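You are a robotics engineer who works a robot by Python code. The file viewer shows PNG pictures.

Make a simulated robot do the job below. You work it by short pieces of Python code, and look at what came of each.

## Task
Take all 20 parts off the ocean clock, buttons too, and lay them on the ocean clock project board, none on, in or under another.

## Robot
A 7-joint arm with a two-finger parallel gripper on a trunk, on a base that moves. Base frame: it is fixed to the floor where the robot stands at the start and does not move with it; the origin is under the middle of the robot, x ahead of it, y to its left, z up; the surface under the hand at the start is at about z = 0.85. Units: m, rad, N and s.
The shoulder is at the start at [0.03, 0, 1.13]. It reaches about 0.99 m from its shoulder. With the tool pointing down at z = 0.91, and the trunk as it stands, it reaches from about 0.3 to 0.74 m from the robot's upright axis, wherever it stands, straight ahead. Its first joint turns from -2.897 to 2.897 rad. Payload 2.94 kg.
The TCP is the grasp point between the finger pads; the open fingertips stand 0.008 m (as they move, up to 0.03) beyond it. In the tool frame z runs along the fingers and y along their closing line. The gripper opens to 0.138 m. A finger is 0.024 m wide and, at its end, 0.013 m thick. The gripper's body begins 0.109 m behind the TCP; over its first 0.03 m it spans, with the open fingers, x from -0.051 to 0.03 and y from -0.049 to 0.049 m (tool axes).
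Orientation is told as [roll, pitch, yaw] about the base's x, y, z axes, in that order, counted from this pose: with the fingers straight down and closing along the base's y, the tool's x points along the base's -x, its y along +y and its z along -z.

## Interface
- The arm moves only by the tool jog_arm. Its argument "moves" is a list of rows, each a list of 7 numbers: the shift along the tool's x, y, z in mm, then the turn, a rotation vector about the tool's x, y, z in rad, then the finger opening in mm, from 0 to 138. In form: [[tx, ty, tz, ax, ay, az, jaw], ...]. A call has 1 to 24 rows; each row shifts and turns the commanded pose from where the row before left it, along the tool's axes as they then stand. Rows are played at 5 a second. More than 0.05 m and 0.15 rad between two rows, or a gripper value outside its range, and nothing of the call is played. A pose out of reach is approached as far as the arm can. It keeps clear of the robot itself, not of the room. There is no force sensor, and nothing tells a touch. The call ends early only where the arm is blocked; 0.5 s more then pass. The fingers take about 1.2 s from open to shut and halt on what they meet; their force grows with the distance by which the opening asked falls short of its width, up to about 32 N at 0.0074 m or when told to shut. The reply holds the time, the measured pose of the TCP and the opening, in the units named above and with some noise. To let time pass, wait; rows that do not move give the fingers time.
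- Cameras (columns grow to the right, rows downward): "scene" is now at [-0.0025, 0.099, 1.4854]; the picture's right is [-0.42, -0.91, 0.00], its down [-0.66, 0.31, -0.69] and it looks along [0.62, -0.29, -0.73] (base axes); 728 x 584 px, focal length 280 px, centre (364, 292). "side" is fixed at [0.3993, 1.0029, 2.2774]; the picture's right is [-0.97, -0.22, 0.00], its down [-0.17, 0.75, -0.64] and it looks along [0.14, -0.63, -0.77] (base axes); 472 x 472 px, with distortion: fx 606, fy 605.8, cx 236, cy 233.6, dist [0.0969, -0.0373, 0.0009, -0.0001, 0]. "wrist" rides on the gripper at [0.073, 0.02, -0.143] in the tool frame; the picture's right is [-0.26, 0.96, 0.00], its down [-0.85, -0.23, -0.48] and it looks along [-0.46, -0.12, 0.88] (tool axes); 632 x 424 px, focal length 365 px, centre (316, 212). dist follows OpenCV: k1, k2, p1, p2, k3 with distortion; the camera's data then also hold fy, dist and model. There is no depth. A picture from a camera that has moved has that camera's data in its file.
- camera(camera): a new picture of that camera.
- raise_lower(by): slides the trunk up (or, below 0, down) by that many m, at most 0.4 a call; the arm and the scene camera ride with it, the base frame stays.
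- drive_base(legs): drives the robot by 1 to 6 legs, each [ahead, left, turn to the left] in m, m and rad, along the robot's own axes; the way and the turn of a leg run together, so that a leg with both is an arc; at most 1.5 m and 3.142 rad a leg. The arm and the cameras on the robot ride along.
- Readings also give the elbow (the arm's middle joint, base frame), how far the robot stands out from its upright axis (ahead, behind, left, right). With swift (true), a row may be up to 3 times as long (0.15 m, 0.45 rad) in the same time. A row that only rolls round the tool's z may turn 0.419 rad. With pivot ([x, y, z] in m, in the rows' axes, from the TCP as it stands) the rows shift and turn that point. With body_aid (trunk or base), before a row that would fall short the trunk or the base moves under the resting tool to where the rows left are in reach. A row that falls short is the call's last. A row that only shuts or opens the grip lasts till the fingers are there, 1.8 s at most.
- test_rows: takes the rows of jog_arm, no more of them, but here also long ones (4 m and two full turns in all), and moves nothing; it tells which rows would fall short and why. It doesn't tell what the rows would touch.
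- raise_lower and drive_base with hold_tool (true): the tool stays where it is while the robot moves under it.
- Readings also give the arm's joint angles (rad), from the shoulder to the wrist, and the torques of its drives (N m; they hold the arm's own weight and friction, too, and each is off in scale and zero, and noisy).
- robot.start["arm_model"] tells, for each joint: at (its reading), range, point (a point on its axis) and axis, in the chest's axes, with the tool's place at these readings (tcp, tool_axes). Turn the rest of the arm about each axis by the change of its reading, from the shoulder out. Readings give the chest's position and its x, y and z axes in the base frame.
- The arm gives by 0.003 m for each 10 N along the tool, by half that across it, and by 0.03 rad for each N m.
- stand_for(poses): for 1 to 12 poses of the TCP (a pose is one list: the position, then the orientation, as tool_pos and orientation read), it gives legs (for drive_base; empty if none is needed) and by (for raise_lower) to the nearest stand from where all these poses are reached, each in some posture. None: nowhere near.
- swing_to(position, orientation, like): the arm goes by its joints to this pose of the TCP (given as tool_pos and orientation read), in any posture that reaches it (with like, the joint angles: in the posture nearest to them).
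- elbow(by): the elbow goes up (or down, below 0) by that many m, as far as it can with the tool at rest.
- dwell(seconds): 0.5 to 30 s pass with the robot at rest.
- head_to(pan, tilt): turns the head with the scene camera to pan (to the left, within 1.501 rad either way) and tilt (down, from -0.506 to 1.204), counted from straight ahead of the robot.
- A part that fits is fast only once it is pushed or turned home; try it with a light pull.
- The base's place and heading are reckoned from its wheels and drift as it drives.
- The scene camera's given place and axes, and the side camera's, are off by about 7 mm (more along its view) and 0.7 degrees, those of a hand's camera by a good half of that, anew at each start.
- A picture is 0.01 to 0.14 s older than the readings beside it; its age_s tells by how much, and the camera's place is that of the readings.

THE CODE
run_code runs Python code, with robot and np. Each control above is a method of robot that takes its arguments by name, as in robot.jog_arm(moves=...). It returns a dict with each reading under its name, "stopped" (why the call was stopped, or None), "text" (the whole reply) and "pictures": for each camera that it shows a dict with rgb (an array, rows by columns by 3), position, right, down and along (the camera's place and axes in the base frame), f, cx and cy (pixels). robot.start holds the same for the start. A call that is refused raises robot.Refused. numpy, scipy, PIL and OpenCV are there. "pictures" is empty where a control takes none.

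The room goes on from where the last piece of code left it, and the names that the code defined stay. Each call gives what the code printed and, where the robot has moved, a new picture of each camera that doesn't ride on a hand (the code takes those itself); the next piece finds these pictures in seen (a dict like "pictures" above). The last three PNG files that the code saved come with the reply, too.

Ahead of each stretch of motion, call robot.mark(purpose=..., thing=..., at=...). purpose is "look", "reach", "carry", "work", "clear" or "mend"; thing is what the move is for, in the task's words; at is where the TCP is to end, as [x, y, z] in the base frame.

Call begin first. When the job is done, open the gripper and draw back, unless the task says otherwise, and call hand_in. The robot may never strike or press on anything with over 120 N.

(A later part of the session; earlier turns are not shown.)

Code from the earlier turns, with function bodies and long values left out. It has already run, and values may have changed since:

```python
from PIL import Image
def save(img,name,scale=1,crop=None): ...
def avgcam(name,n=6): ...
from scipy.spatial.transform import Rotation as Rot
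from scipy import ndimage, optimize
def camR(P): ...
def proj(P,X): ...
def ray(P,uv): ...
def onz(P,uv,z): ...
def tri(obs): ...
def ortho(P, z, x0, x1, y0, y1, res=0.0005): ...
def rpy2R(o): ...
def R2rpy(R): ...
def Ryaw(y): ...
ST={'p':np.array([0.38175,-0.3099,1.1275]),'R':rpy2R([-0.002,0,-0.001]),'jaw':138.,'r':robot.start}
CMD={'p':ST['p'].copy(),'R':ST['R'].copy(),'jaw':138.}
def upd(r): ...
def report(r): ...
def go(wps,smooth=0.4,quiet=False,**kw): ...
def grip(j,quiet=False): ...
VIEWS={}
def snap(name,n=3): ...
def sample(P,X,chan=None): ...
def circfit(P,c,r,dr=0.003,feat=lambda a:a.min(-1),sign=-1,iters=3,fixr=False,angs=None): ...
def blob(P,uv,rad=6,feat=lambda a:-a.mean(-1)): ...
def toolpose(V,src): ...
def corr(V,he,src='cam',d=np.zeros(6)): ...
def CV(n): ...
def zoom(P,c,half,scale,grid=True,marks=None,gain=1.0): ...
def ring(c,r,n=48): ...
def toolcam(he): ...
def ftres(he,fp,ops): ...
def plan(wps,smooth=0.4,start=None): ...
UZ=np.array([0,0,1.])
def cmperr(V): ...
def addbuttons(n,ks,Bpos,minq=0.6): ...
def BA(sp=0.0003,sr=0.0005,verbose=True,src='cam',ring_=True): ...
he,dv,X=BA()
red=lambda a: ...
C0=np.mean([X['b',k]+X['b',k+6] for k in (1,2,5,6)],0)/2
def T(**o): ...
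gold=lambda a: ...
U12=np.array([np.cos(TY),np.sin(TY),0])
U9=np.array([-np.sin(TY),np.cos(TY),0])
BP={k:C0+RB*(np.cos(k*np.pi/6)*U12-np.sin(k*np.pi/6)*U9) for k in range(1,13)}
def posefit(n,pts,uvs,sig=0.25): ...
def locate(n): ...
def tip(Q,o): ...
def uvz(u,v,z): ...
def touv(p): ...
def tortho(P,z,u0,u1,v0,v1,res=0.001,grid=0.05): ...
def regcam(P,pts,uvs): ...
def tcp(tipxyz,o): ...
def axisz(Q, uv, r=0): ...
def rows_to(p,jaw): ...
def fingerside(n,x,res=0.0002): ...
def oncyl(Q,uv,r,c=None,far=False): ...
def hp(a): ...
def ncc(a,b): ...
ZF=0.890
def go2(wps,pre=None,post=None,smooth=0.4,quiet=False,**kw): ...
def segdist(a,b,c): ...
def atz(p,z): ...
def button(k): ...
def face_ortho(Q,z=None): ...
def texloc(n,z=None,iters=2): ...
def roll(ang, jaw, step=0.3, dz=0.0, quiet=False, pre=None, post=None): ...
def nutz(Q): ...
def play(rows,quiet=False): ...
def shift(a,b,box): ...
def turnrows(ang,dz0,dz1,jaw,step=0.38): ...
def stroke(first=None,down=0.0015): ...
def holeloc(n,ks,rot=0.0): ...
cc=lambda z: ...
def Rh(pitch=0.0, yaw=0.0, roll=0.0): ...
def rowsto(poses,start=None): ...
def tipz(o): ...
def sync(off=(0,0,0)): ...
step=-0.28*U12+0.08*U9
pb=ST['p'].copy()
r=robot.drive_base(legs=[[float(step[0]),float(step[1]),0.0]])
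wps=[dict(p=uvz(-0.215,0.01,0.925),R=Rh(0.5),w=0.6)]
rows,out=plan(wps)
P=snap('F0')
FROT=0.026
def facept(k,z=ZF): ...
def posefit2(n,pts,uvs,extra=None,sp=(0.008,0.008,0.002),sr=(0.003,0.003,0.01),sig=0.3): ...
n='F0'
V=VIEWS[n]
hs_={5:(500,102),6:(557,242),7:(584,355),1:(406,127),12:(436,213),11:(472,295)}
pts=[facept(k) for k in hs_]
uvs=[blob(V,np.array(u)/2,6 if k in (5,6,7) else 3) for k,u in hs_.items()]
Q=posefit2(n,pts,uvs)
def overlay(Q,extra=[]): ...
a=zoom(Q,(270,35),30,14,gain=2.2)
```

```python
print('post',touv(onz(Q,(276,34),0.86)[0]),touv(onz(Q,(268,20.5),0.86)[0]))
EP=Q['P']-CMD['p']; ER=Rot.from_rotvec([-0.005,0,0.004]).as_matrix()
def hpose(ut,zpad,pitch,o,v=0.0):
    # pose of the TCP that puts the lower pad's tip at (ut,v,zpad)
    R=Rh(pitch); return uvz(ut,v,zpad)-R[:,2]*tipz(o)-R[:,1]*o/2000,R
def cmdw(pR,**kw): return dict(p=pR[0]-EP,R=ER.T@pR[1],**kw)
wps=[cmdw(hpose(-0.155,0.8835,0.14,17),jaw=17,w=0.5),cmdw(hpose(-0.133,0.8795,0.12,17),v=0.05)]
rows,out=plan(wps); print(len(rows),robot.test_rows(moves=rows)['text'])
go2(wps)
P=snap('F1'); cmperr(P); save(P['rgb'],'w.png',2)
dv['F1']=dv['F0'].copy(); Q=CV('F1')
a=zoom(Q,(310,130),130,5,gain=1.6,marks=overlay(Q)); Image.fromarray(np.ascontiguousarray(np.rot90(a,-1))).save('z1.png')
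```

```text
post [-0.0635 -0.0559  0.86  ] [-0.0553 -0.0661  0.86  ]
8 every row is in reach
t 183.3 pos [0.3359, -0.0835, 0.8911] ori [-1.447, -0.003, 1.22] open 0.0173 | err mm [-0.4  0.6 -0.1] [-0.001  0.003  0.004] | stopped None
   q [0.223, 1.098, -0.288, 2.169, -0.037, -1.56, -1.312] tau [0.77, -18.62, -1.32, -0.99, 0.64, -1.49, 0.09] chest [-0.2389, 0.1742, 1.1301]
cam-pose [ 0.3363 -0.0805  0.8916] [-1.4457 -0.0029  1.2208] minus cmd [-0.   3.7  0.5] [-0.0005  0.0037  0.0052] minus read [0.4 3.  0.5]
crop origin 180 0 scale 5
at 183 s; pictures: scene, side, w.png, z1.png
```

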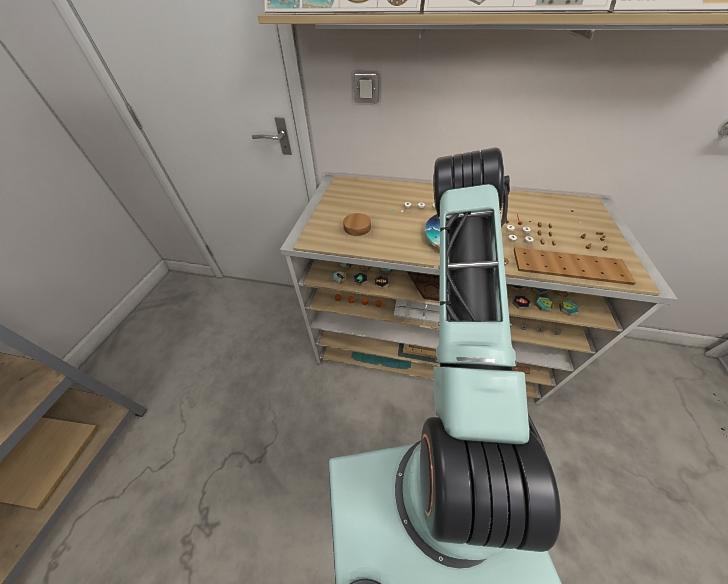

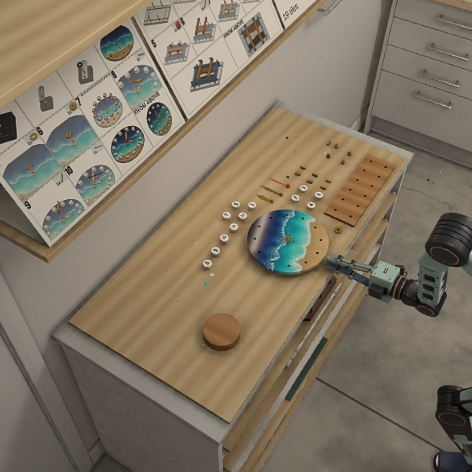

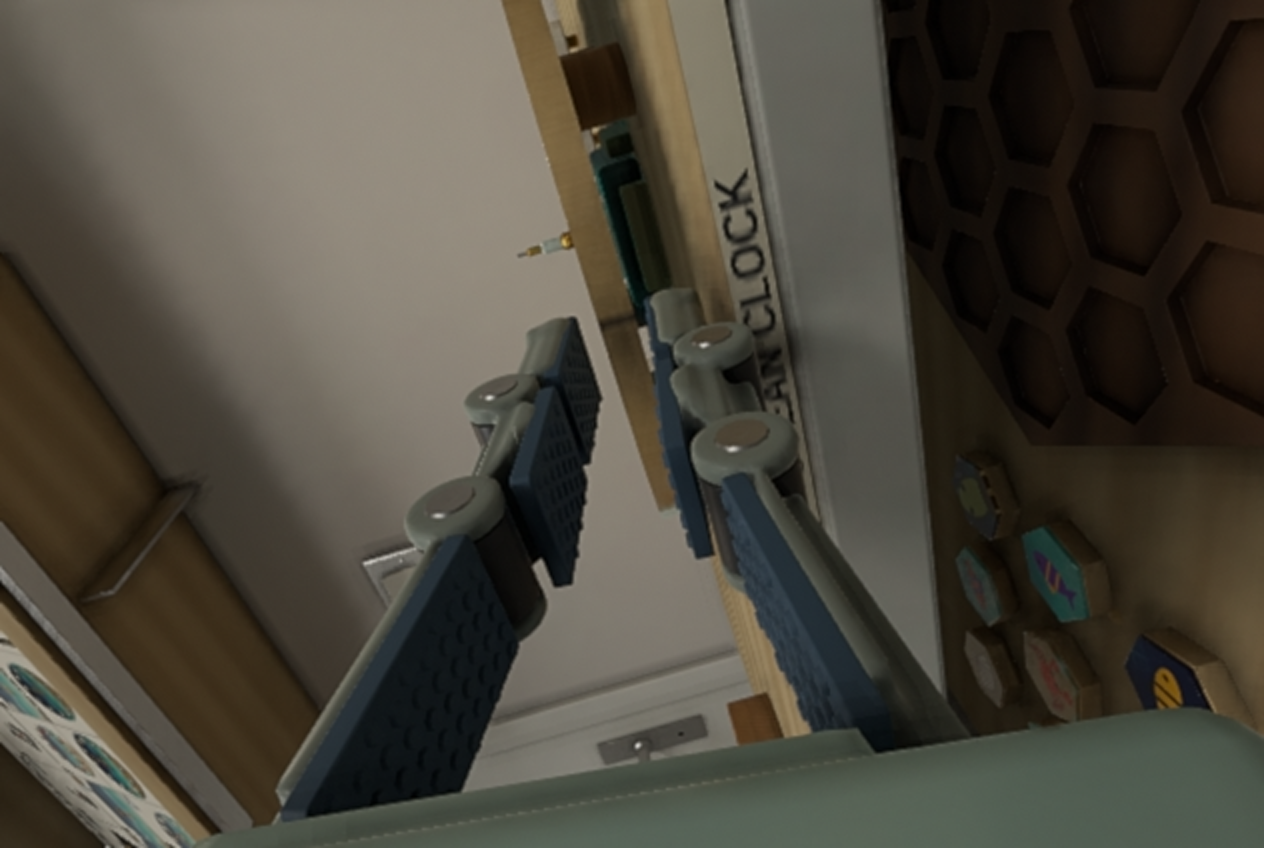

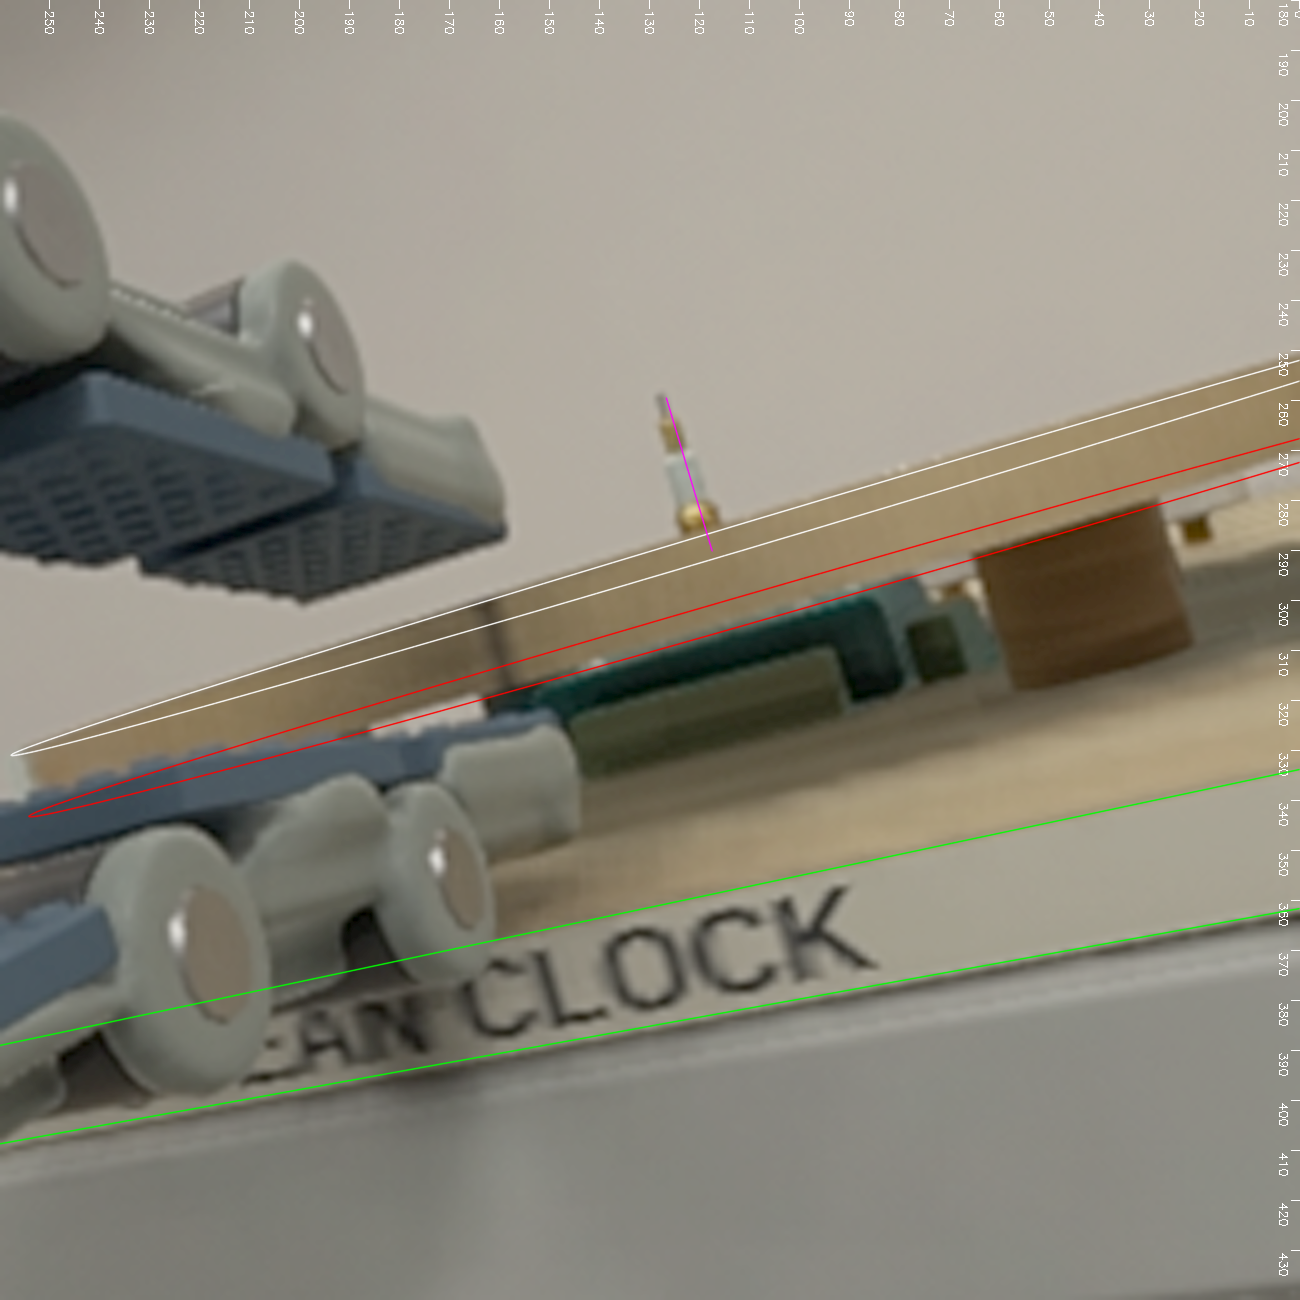

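```python
def edgepts(Q,curve,normal_len=3.0,feat=lambda a:a.mean(-1),sign=0,minc=3):
    # measured edge positions near the projection of a 3-d curve
    uv=proj(Q,curve); t=np.gradient(uv,axis=0); t/=np.linalg.norm(t,axis=1)[:,None]; nn=np.c_[-t[:,1],t[:,0]]
    ss=np.linspace(-normal_len,normal_len,41); img=feat(Q['rgb'].astype(np.float32)); out=[]
    for X_,a,b in zip(curve,uv,nn):
        if not(5<a[0]<627 and 5<a[1]<419): continue
        q=a+ss[:,None]*b-0.5; g=np.gradient(ndimage.map_coordinates(img,[q[:,1],q[:,0]],order=3),ss); g=np.abs(g) if sign==0 else sign*g
        i=g.argmax()
        if 0<i<40 and g[i]>minc: out.append((X_,a+ss[i]*b,b))
    return out
def arc(z,a0,a1,n=20,r=0.12,c=(0,0)):
    return np.array([uvz(c[0]+r*np.cos(a),c[1]+r*np.sin(a),z) for a in np.radians(np.linspace(a0,a1,n))])
E=edgepts(Q,arc(0.890,140,205))+edgepts(Q,arc(0.880,183,208,12))+edgepts(Q,np.linspace(uvz(-0.154,-0.06,0.86),uvz(-0.154,-0.03,0.86),8))
ex=lambda Q:np.array([(proj(Q,a)[0]-b)@c for a,b,c in E])/0.5
Q=posefit2('F1',[cc(0.9166),uvz(-0.12,-0.0031,0.885)],[(258.8,127.6),(310,160.2)],extra=ex,sig=0.5)
padtip=lambda Q,o:touv(Q['P']+Q['R'][:,2]*tipz(o)+Q['R'][:,1]*o/2000)
print('lower pad tip',padtip(Q,17),'z axis',Q['R'][:,2]@np.array([U12,U9,UZ]).T,'x axis',Q['R'][:,0]@np.array([U12,U9,UZ]).T)
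```

```text
F1 res [ 0.2  0.  -1.3  0.1  0.   0.  -0.1  0.1 -0.   0.2  0.2 -0.1  0.1 -0.1  0.1  0.   0.1  0.4  0.3  0.3  0.1  0.3  0.3  0.2  0.7 -0.7 -1.3 -1.2 -0.8
 -1.6 -1.5  0.1 -2.7 -3.4  0.5  0.5 -0.1 -0.1 -0.2  0.  -0.1 -0.3 -0.   0.1] 
 d [ 6.6 -6.6 -2.2  0.1 -0.3  0.8] sd [0.9 0.4 0.1 1.6 2.3 4. ] 
 P uvz [-0.1577  0.0017  0.8894] cmd uvz [-0.1648  0.0021  0.8912] rot vs cmd [-0.0004  0.0034  0.0061]
lower pad tip [-0.1302  0.0018  0.8774] z axis [ 0.9922  0.0024 -0.1245] x axis [ 0.0021 -1.     -0.0031]
at 183 s; pictures: none, as the robot has not moved
```

```python
EP=Q['P']-CMD['p']; EP[2]+=0.0003; ER=Rot.from_rotvec([-0.001,0.003,0.005]).as_matrix()
wps=[cmdw(hpose(-0.118,0.8786,0.12,17),v=0.03),cmdw(hpose(-0.105,0.8809,0.06,17),v=0.03,w=0.12),cmdw(hpose(-0.092,0.8830,0.0,17),v=0.03,w=0.12)]
rows,out=plan(wps); print(len(rows),robot.test_rows(moves=rows)['text'])
go2(wps)
P=snap('F2'); cmperr(P); save(P['rgb'],'w.png',2)
dv['F2']=dv['F1'].copy(); Q=CV('F2'); print('lower pad tip',padtip(Q,17))
a=zoom(Q,(310,130),130,5,gain=1.6,marks=overlay(Q)); Image.fromarray(np.ascontiguousarray(np.rot90(a,-1))).save('z1.png')
```

```text
10 every row is in reach
t 185.5 pos [0.3695, -0.0975, 0.892] ori [-1.569, -0.004, 1.223] open 0.0173 | err mm [-0.8  0.9 -0.9] [0.003 0.003 0.008] | stopped None
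   q [0.241, 1.189, -0.272, 2.011, 0.003, -1.613, -1.316] tau [1.58, -19.93, -1.89, -2.51, 0.71, -1.91, 0.11] chest [-0.2388, 0.1742, 1.1301]
cam-pose [ 0.3696 -0.0952  0.8939] [-1.5681 -0.0031  1.2237] minus cmd [-0.7  3.2  1. ] [0.0029 0.0044 0.0091] minus read [0.1 2.3 1.9]
lower pad tip [-0.0925 -0.0005  0.8832]
crop origin 180 0 scale 5
at 186 s; pictures: scene, side, w.png, z1.png
```

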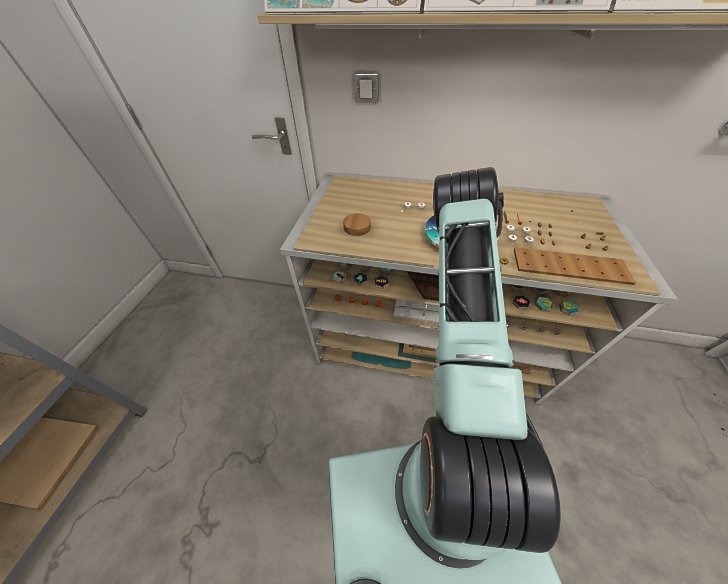

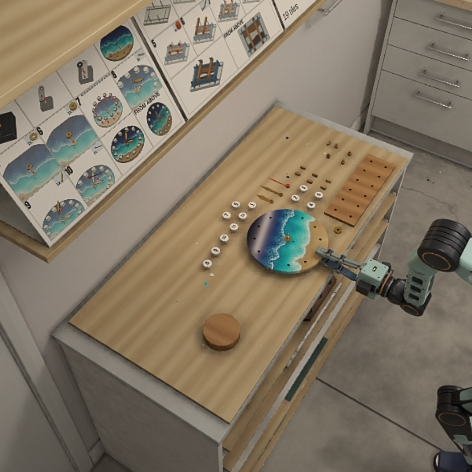

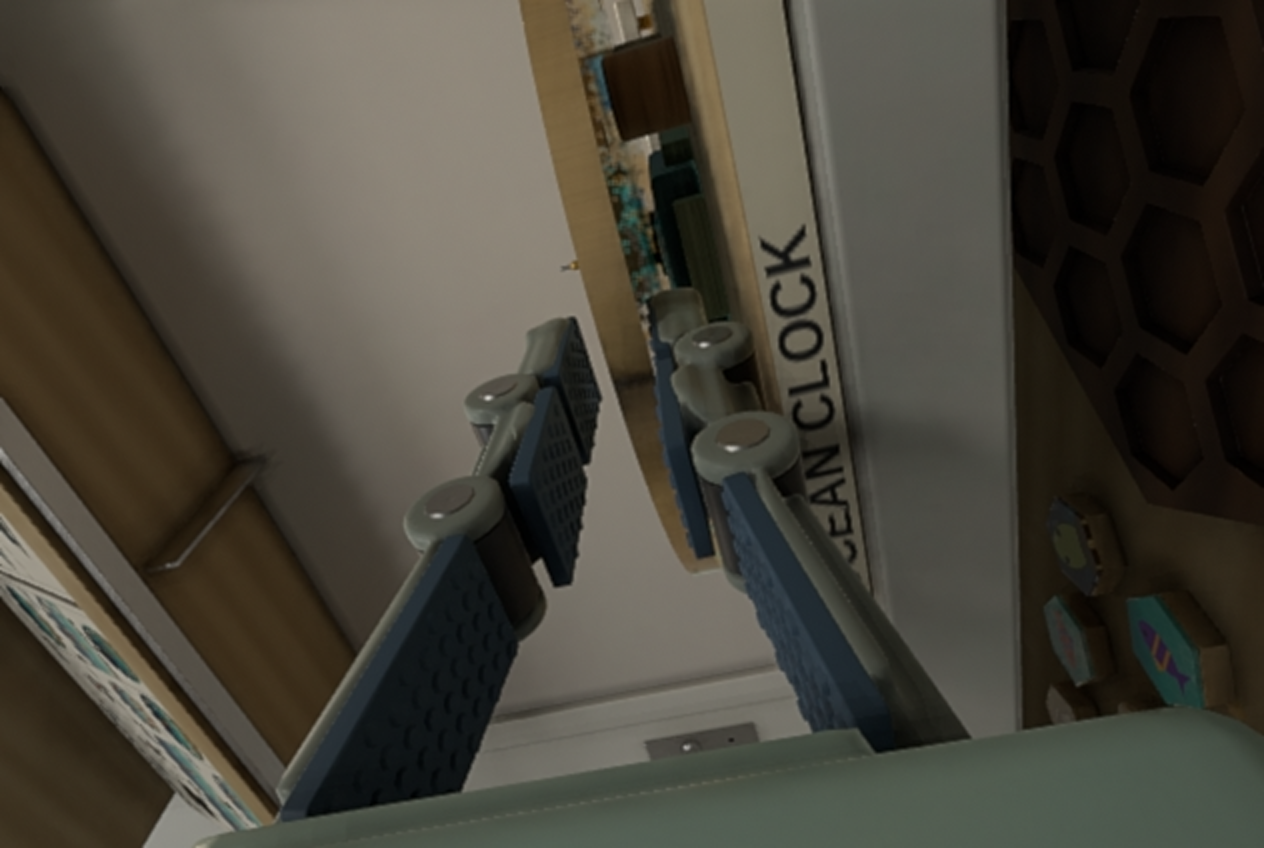

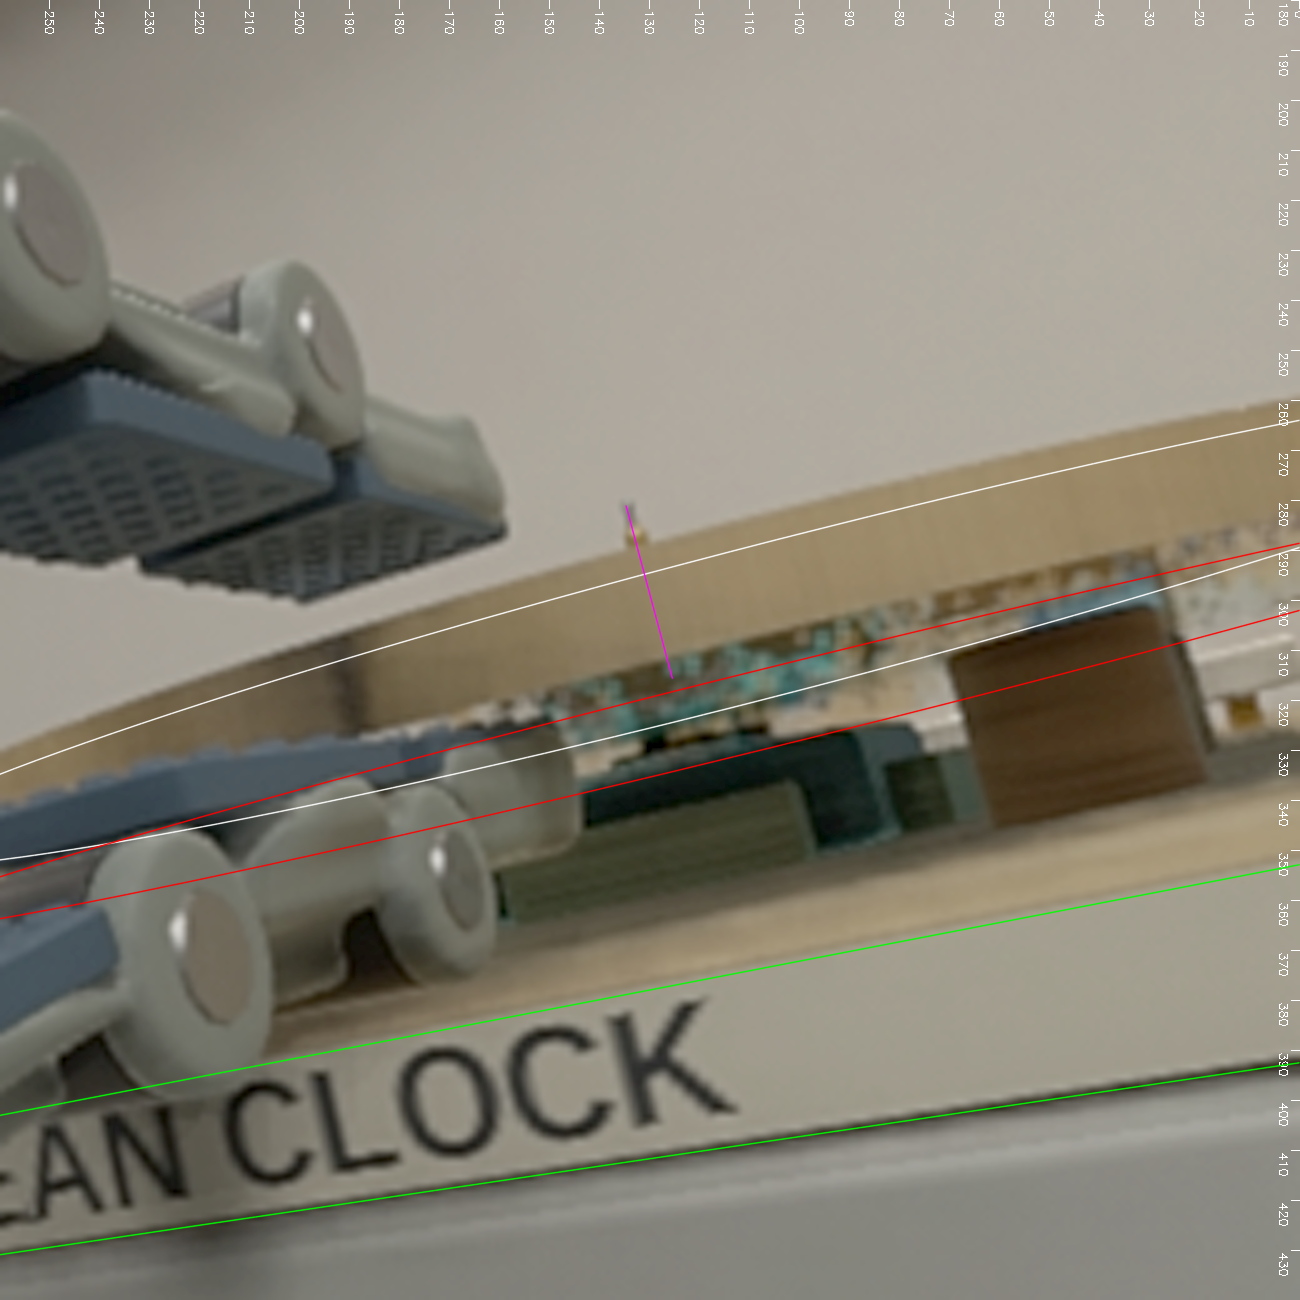

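```python
robot.mark(purpose='work',thing='clock face',at=uvz(-0.121,0,0.935).round(4).tolist())
grip(0)
P=snap('F3',2); dv['F3']=dv['F1'].copy(); Q=CV('F3')
a0=np.rot90(zoom(Q,(310,130),110,4,gain=1.6,marks=overlay(Q)),-1)
if 0.007<ST['r']['opening']<0.012:
    go2([dict(p=CMD['p']+[0,0,0.008],R=Rot.from_rotvec(-U9*0.012).as_matrix()@CMD['R'],v=0.015)])
P=snap('F4',2); dv['F4']=dv['F1'].copy(); Q=CV('F4')
a1=np.rot90(zoom(Q,(310,130),110,4,gain=1.6,marks=overlay(Q)),-1)
Image.fromarray(np.ascontiguousarray(np.hstack([a0,a1]))).save('z1.png')
```

```text
t 187.1 pos [0.3699, -0.0971, 0.8941] ori [-1.56, 0.003, 1.223] open 0.0102 | err mm [-0.4  1.3  1.2] [-0.     0.014  0.008] | stopped None
   q [0.237, 1.182, -0.276, 2.016, 0.002, -1.602, -1.318] tau [0.77, -21.78, -2.4, -2.91, 0.86, -2.7, 0.14] chest [-0.2386, 0.1741, 1.1301]
crop origin 200 20 scale 4
t 188.6 pos [0.3694, -0.0983, 0.9014] ori [-1.587, 0.003, 1.224] open 0.0114 | err mm [-0.9  0.1  0.5] [-0.005  0.     0.009] | stopped None
   q [0.237, 1.18, -0.276, 2.016, 0.009, -1.625, -1.318] tau [1.22, -20.89, -1.75, -2.75, 0.76, -2.37, 0.11] chest [-0.2387, 0.1741, 1.1301]
crop origin 200 20 scale 4
at 189 s; pictures: scene, side, z1.png
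```

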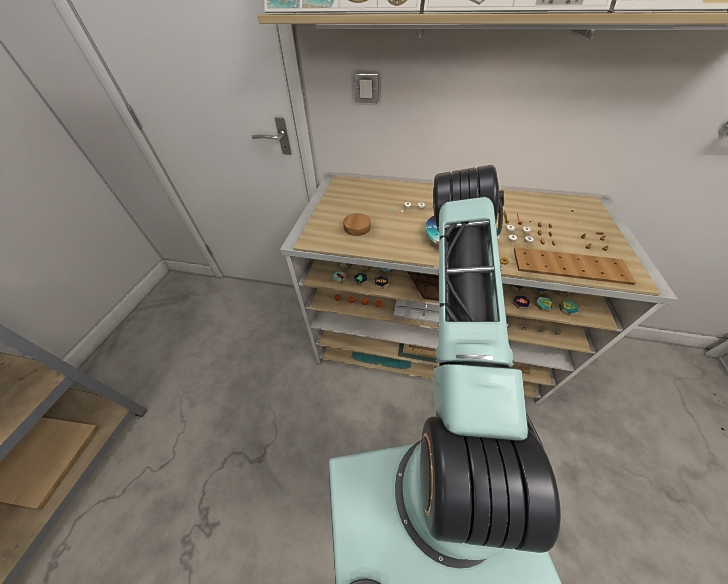

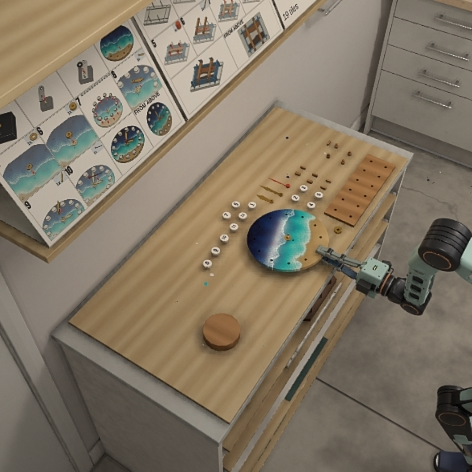

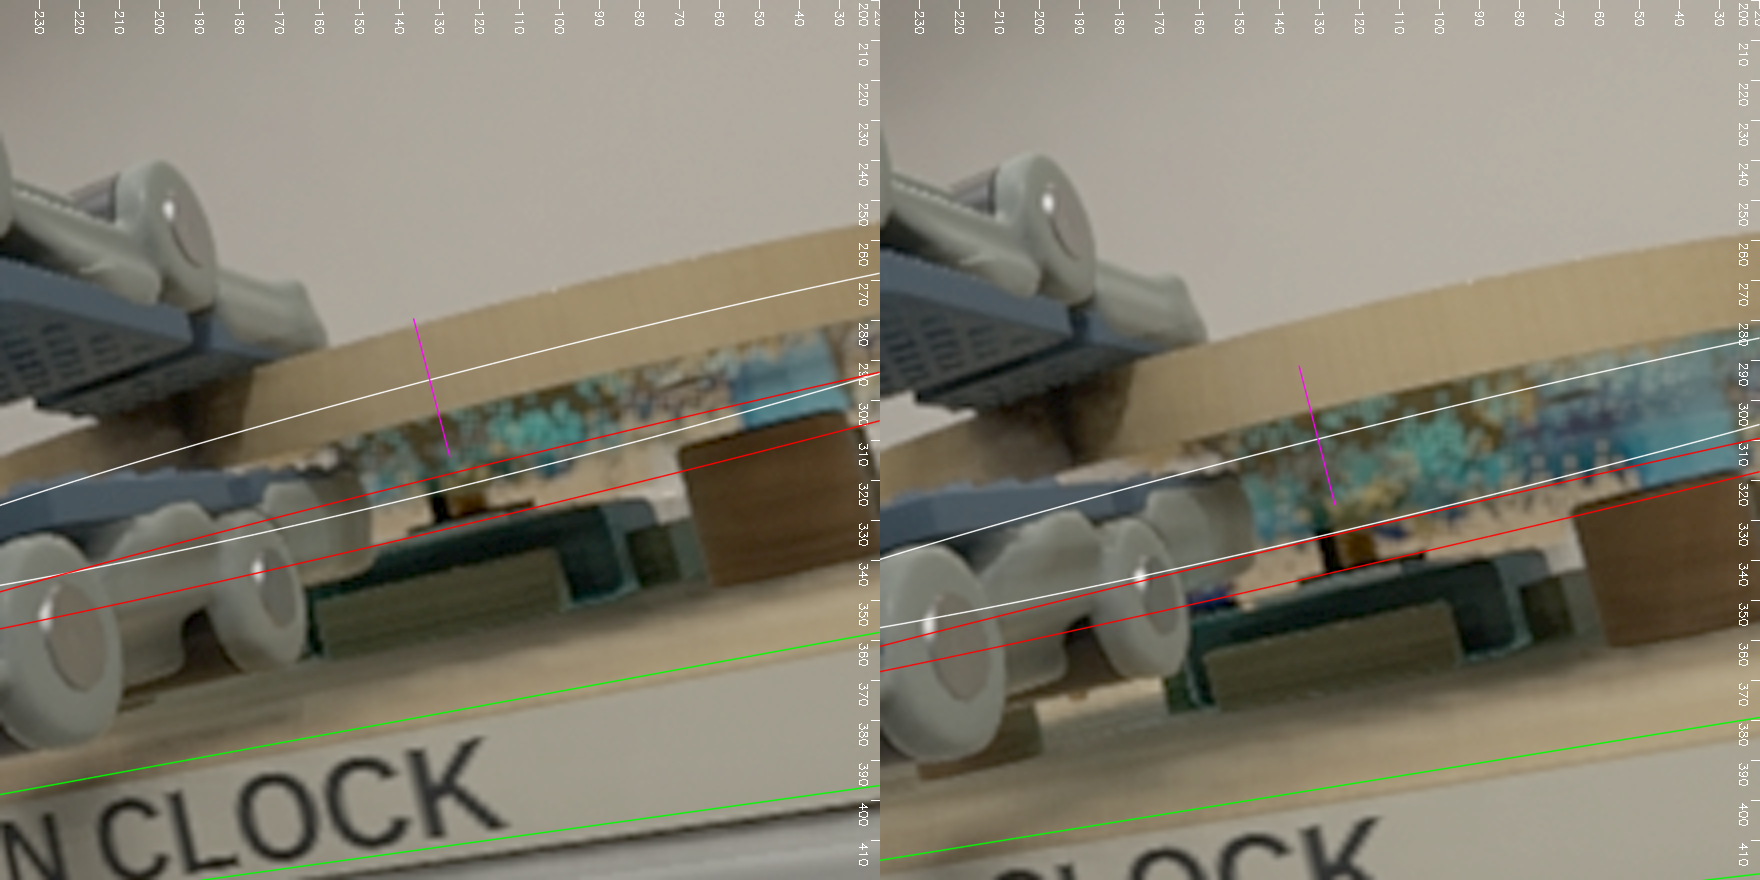

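```python
def facemodel(x):
    # x: centre of the underside (u,v,z), pitch (far side down), roll
    R=Rot.from_rotvec(U9*x[3]+U12*x[4]).as_matrix()
    return lambda a0,a1,h,n=25,r=0.12: uvz(x[0],x[1],x[2])+np.array([r*np.cos(a)*U12+r*np.sin(a)*U9+h*UZ for a in np.radians(np.linspace(a0,a1,n))])@R.T
def boardfit(n):
    Q=CV(n)
    for it in range(2):
        E=edgepts(Q,np.linspace(uvz(-0.154,-0.065,0.8603),uvz(-0.154,-0.025,0.8603),14),4,feat=lambda a:a[...,0]-a[...,2],minc=1.5)
        ex=lambda Q:np.array([(proj(Q,a)[0]-b)@c for a,b,c in E])/0.5
        d0=dv[n].copy()
        s=optimize.least_squares(lambda d:np.r_[ex(corr(VIEWS[n],he,'cam',d)),(d-d0)/[.001,.001,.002,.001,.001,.001]],d0,x_scale=0.001,loss='soft_l1'); dv[n]=s.x; Q=CV(n)
    print(n,len(E),(dv[n]*1000).round(1)); return Q
Q=boardfit('F4')
x=np.array([0,0,0.887,0.065,0.0])
for it in range(3):
    M=facemodel(x); sets=[(150,170,0.010),(188,215,0.010),(188,215,0.0)]
    obs=[]
    for a0,a1,h in sets:
        cur=M(a0,a1,h); angs=np.linspace(a0,a1,25)
        for X_,uv,nn in edgepts(Q,cur,5 if it==0 else 3):
            i=int(np.argmin(np.linalg.norm(cur-X_,axis=1))); obs.append((angs[i],h,uv,nn))
    s=optimize.least_squares(lambda x:np.r_[[(proj(Q,facemodel(x)(a,a,h,1))[0]-uv)@nn/0.4 for a,h,uv,nn in obs],x[:2]/0.001],x,x_scale=0.001,loss='soft_l1'); x=s.x; print(x,len(obs),np.median(np.abs(s.fun)))
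M=facemodel(x)
mk=[(proj(Q,M(0,360,h,200)),col,True) for h,col in [(0.01,(255,255,255)),(0,(255,0,0))]]
a=zoom(Q,(310,130),130,5,gain=1.6,marks=mk); Image.fromarray(np.ascontiguousarray(np.rot90(a,-1))).save('z1.png')
print('tool z axis',Q['R'][:,2]@np.array([U12,U9,UZ]).T,touv(Q['P']))
D=avgcam('side'); Image.fromarray(zoom(D,(300,245),60,8)).save('z2.png')
```

```text
F4 14 [ 6.6 -6.6 -0.7 -0.3 -0.2  0.9]
[ 0.002   0.0004  0.8836  0.0952 -0.0075] 75 0.3157252959149186
[ 0.0023  0.0005  0.8839  0.0927 -0.0072] 74 0.2513523001012543
[ 0.0022  0.0004  0.8839  0.0926 -0.0069] 74 0.3661138096794312
crop origin 180 0 scale 5
tool z axis [0.9999 0.0042 0.01  ] [-0.1208 -0.0029  0.8991]
crop origin 240 185 scale 8
at 189 s; pictures: z1.png, z2.png
```

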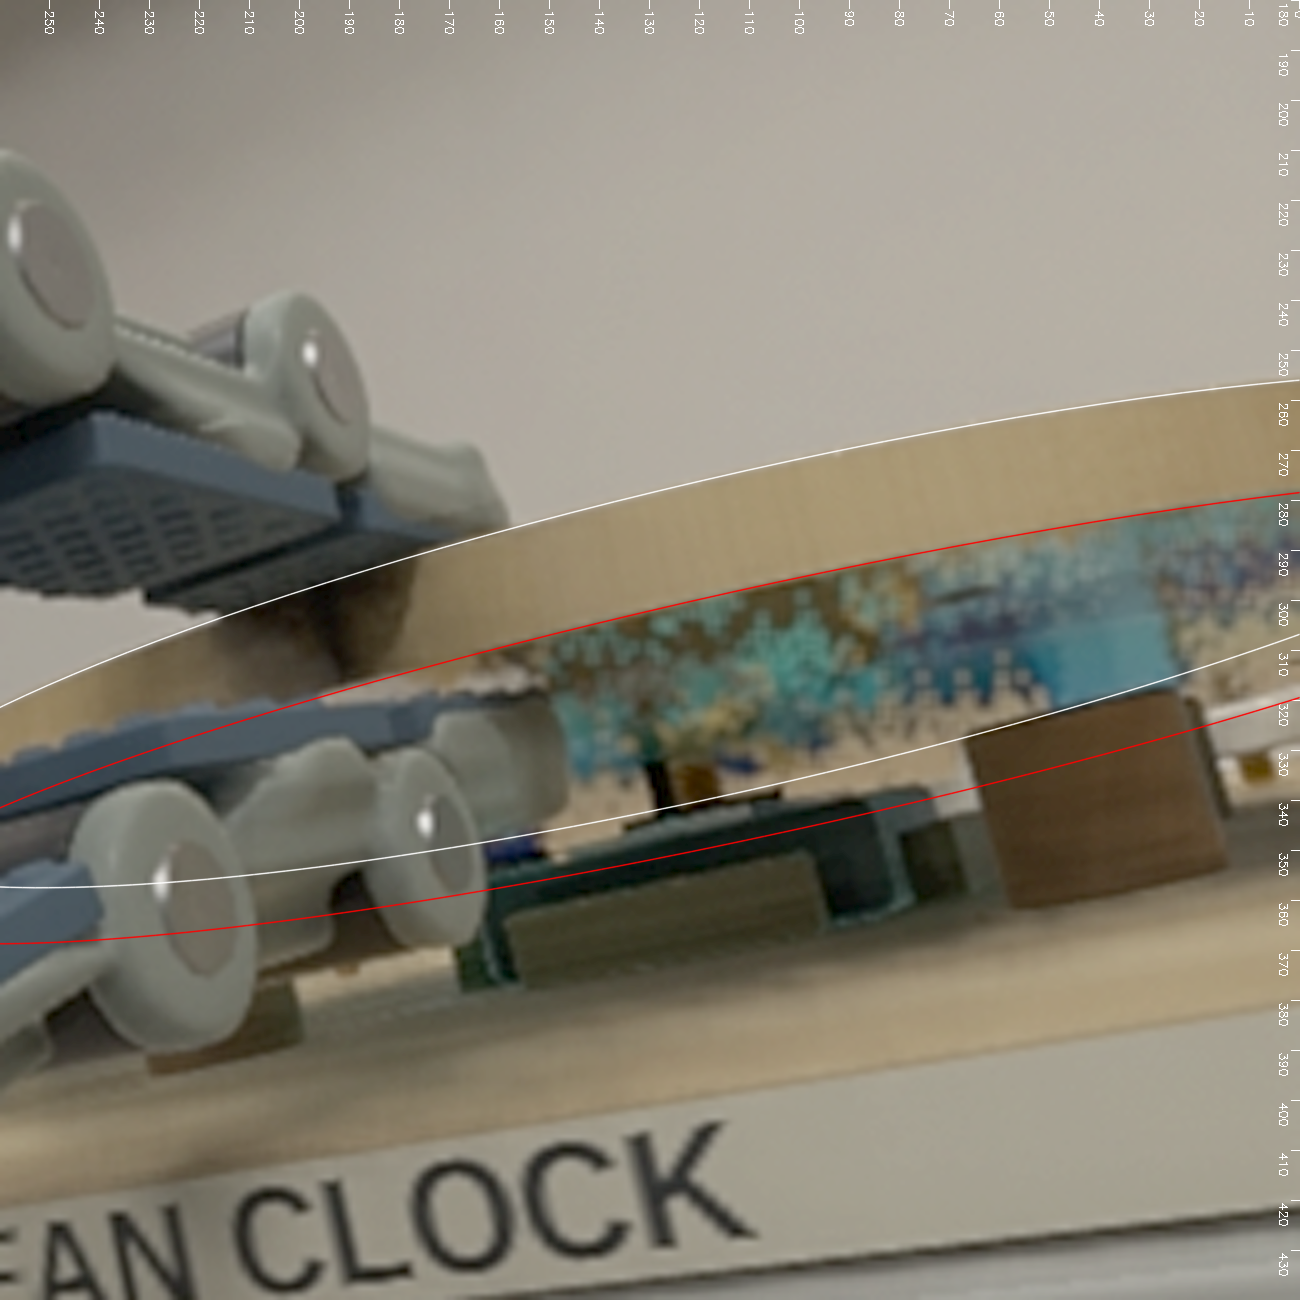

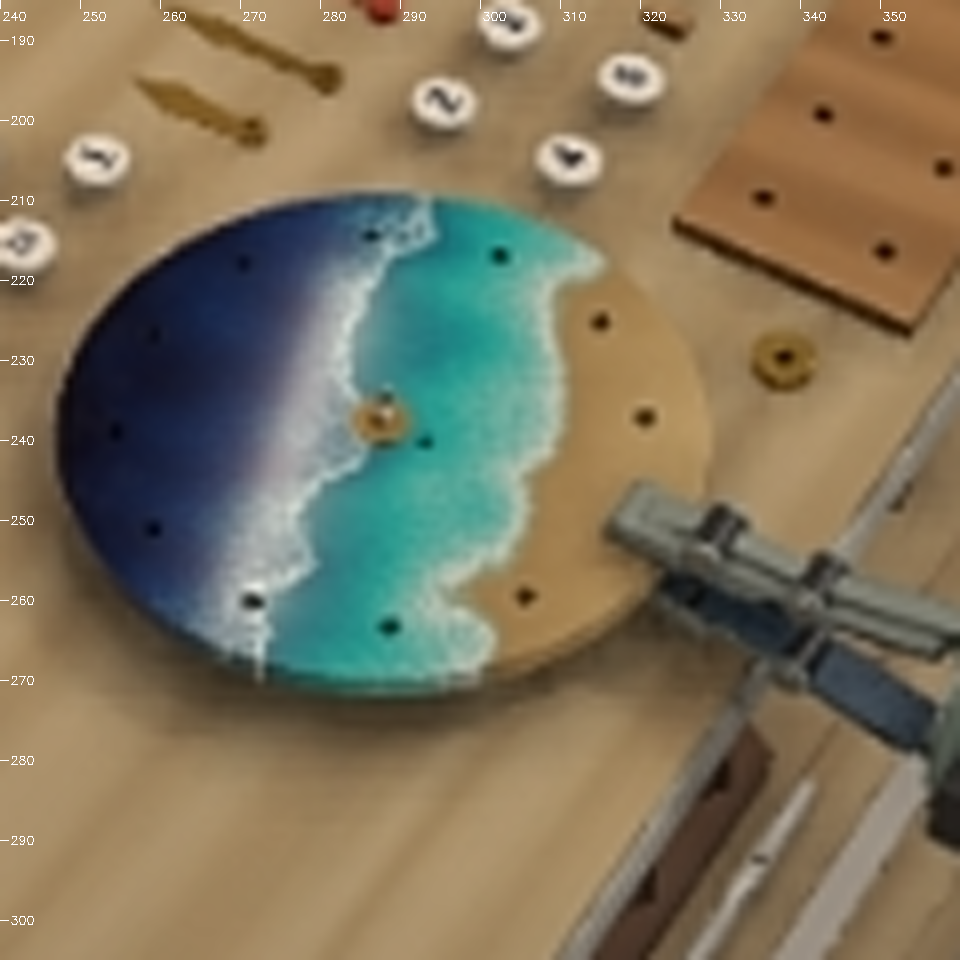

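```python
robot.mark(purpose='mend',thing='clock face',at=uvz(-0.091,0,0.895).round(4).tolist())
EP[2]=-0.0015
w0=cmdw(hpose(-0.092,0.8875,0.02,11),v=0.02)
go2([w0],post=18)
wps=[cmdw(hpose(-0.085,0.8850,0.04,18),v=0.03),cmdw(hpose(-0.060,0.8852,0.05,18),v=0.03)]
go2(wps)
P=snap('F5',2); dv['F5']=dv['F1'].copy(); Q=boardfit('F5'); print('lower pad tip',padtip(Q,18))
a0=np.rot90(zoom(Q,(310,150),125,4,gain=1.6,marks=overlay(Q)),-1)
Image.fromarray(np.ascontiguousarray(a0)).save('z1.png'); save(P['rgb'],'w.png',2)
```

```text
t 190.1 pos [0.3714, -0.0993, 0.8954] ori [-1.55, -0.001, 1.223] open 0.0179 | err mm [ 0.5 -0.6  0.3] [0.    0.003 0.008] | stopped None
   q [0.234, 1.169, -0.279, 2.021, -0.002, -1.587, -1.312] tau [1.35, -19.52, -1.51, -2.54, 0.79, -2.03, 0.06] chest [-0.2388, 0.1742, 1.1301]
t 192.0 pos [0.4005, -0.1087, 0.8981] ori [-1.526, 0.003, 1.225] open 0.0179 | err mm [-0.2  0.9  1. ] [-0.006 -0.001  0.01 ] | stopped None
   q [0.23, 1.159, -0.288, 1.939, -0.009, -1.468, -1.309] tau [1.77, -20.69, -2.35, -3.59, 0.72, -1.95, 0.11] chest [-0.2388, 0.1742, 1.1301]
F5 14 [ 6.6 -6.6 -1.8  0.1 -0.3  0.8]
lower pad tip [-0.0592 -0.0003  0.8854]
crop origin 185 25 scale 4
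at 192 s; pictures: scene, side, z1.png, w.png
```

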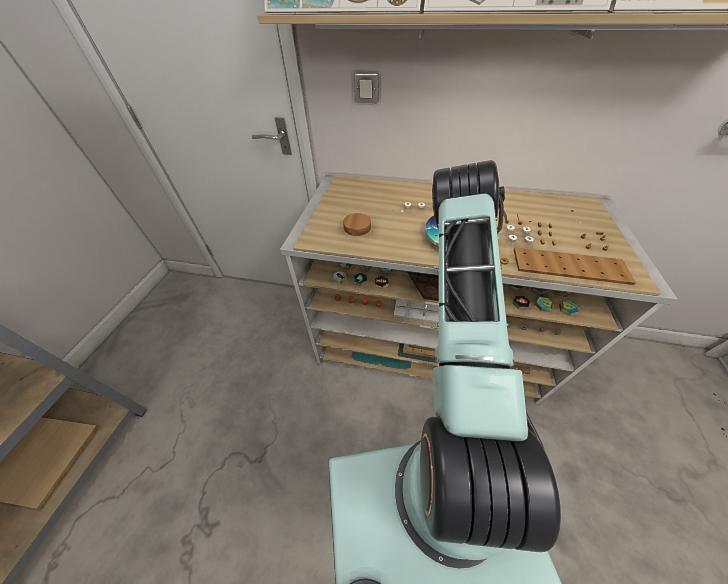

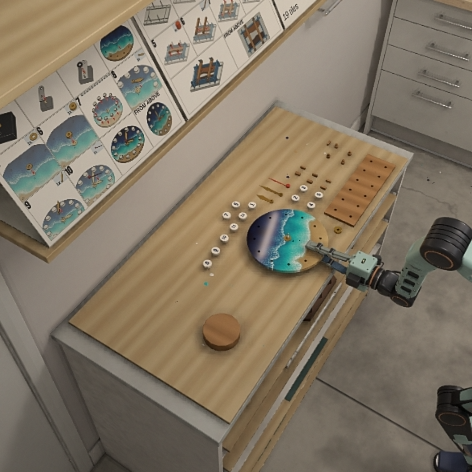

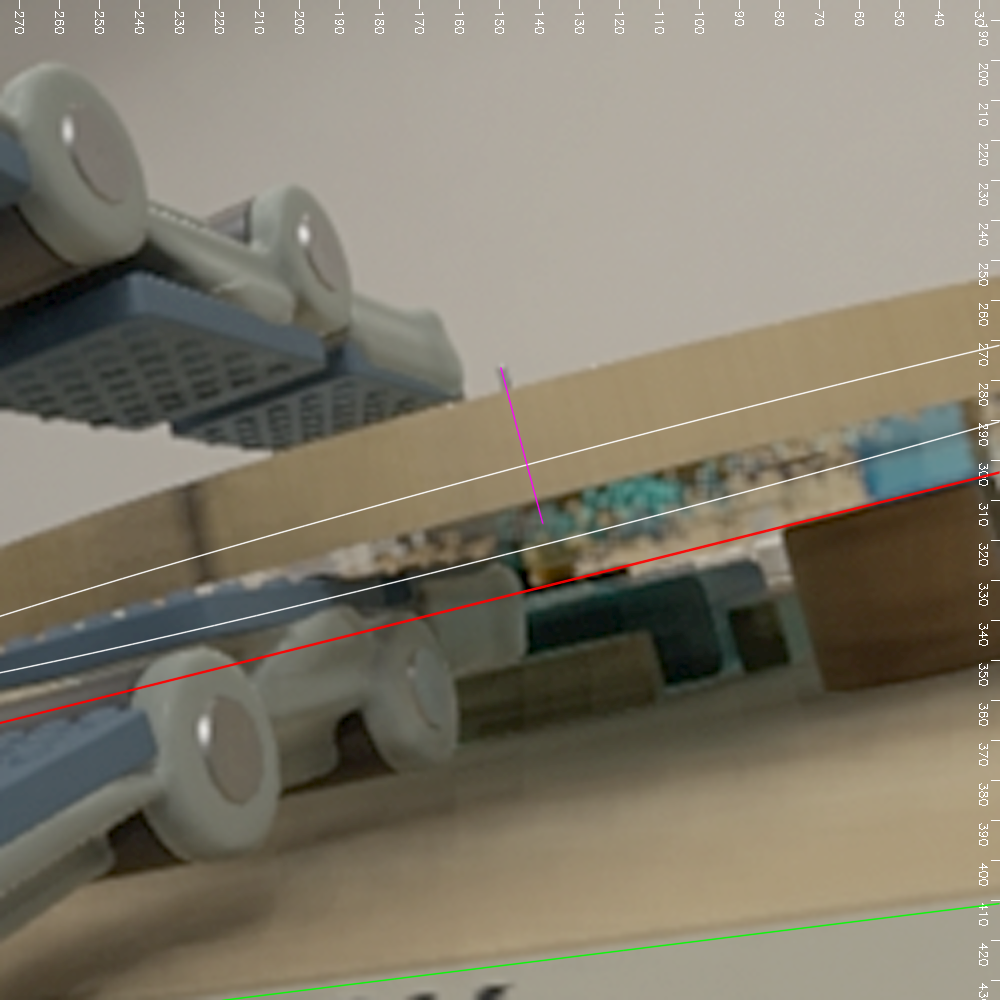

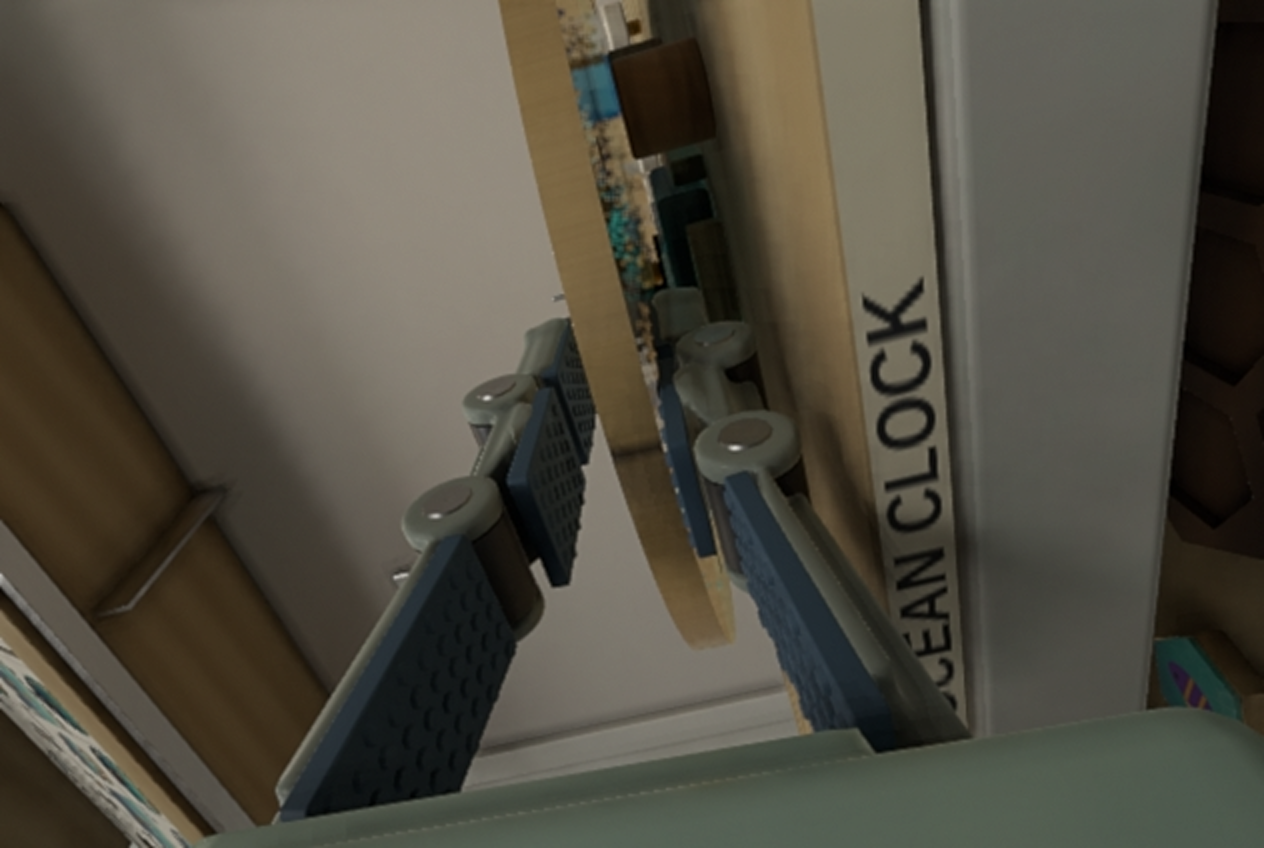

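```python
def facefit(Q,x0):
    x=np.array(x0,float); x0=x.copy()
    for it in range(4):
        M=facemodel(x); obs=[]
        for a0,a1,h in [(135,165,0.010),(188,215,0.010),(188,215,0.0)]:
            cur=M(a0,a1,h); angs=np.linspace(a0,a1,25)
            for X_,uv,nn in edgepts(Q,cur,7 if it==0 else 3):
                i=int(np.argmin(np.linalg.norm(cur-X_,axis=1))); obs.append((angs[i],h,uv,nn))
        s=optimize.least_squares(lambda x:np.r_[[(proj(Q,facemodel(x)(a,a,h,1))[0]-uv)@nn/0.4 for a,h,uv,nn in obs],(x[:2]-x0[:2])/0.001],x,x_scale=0.001,loss='soft_l1'); x=s.x
    print('face',x,len(obs),np.median(np.abs(s.fun)).round(2)); return x
def showface(Q,x,half=125,sc=4):
    M=facemodel(x); mk=[(proj(Q,M(0,360,h,200)),col,True) for h,col in [(0.01,(255,255,255)),(0,(255,0,0))]]
    return np.ascontiguousarray(np.rot90(zoom(Q,(320,150),half,sc,gain=1.6,marks=mk),-1))
def guess(Q):
    z=Q['R'][:,2]; t=touv(Q['P']+z*0.089); return [t[0],t[1],t[2]-0.005,-z[2],0]
robot.mark(purpose='work',thing='clock face',at=uvz(-0.089,0,0.935).round(4).tolist())
grip(0)
if 0.007<ST['r']['opening']<0.012:
    go2([cmdw(hpose(-0.0595,0.8915,-0.015,10),v=0.015,w=0.08)])
P=snap('F6',2); dv['F6']=dv['F5'].copy(); Q=boardfit('F6'); print('lower pad tip',padtip(Q,10),'tool pitch',-Q['R'][2,2])
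x=facefit(Q,guess(Q)); Image.fromarray(showface(Q,x)).save('z1.png'); save(P['rgb'],'w.png',2)
```

```text
t 192.8 pos [0.4005, -0.1085, 0.8983] ori [-1.519, 0.001, 1.224] open 0.0101 | err mm [-0.2  1.1  1.2] [-0.001  0.005  0.009] | stopped None
   q [0.229, 1.15, -0.29, 1.943, -0.014, -1.456, -1.307] tau [1.0, -21.48, -2.39, -3.52, 0.82, -2.23, 0.1] chest [-0.2387, 0.1742, 1.1301]
t 194.7 pos [0.4018, -0.1088, 0.8983] ori [-1.581, -0.001, 1.221] open 0.0101 | err mm [0.4 1.  0.7] [0.002 0.007 0.006] | stopped None
   q [0.236, 1.194, -0.279, 1.913, 0.012, -1.531, -1.311] tau [1.72, -22.46, -1.77, -4.63, 1.05, -2.68, 0.16] chest [-0.2386, 0.1741, 1.1301]
F6 14 [ 6.6 -6.6 -2.  -0.4 -0.1  0.9]
lower pad tip [-0.0589  0.0001  0.8922] tool pitch -0.010200594528887478
face [ 0.0054  0.0022  0.8906  0.0174 -0.0006] 75 0.36
crop origin 195 25 scale 4
at 195 s; pictures: scene, side, z1.png, w.png
```

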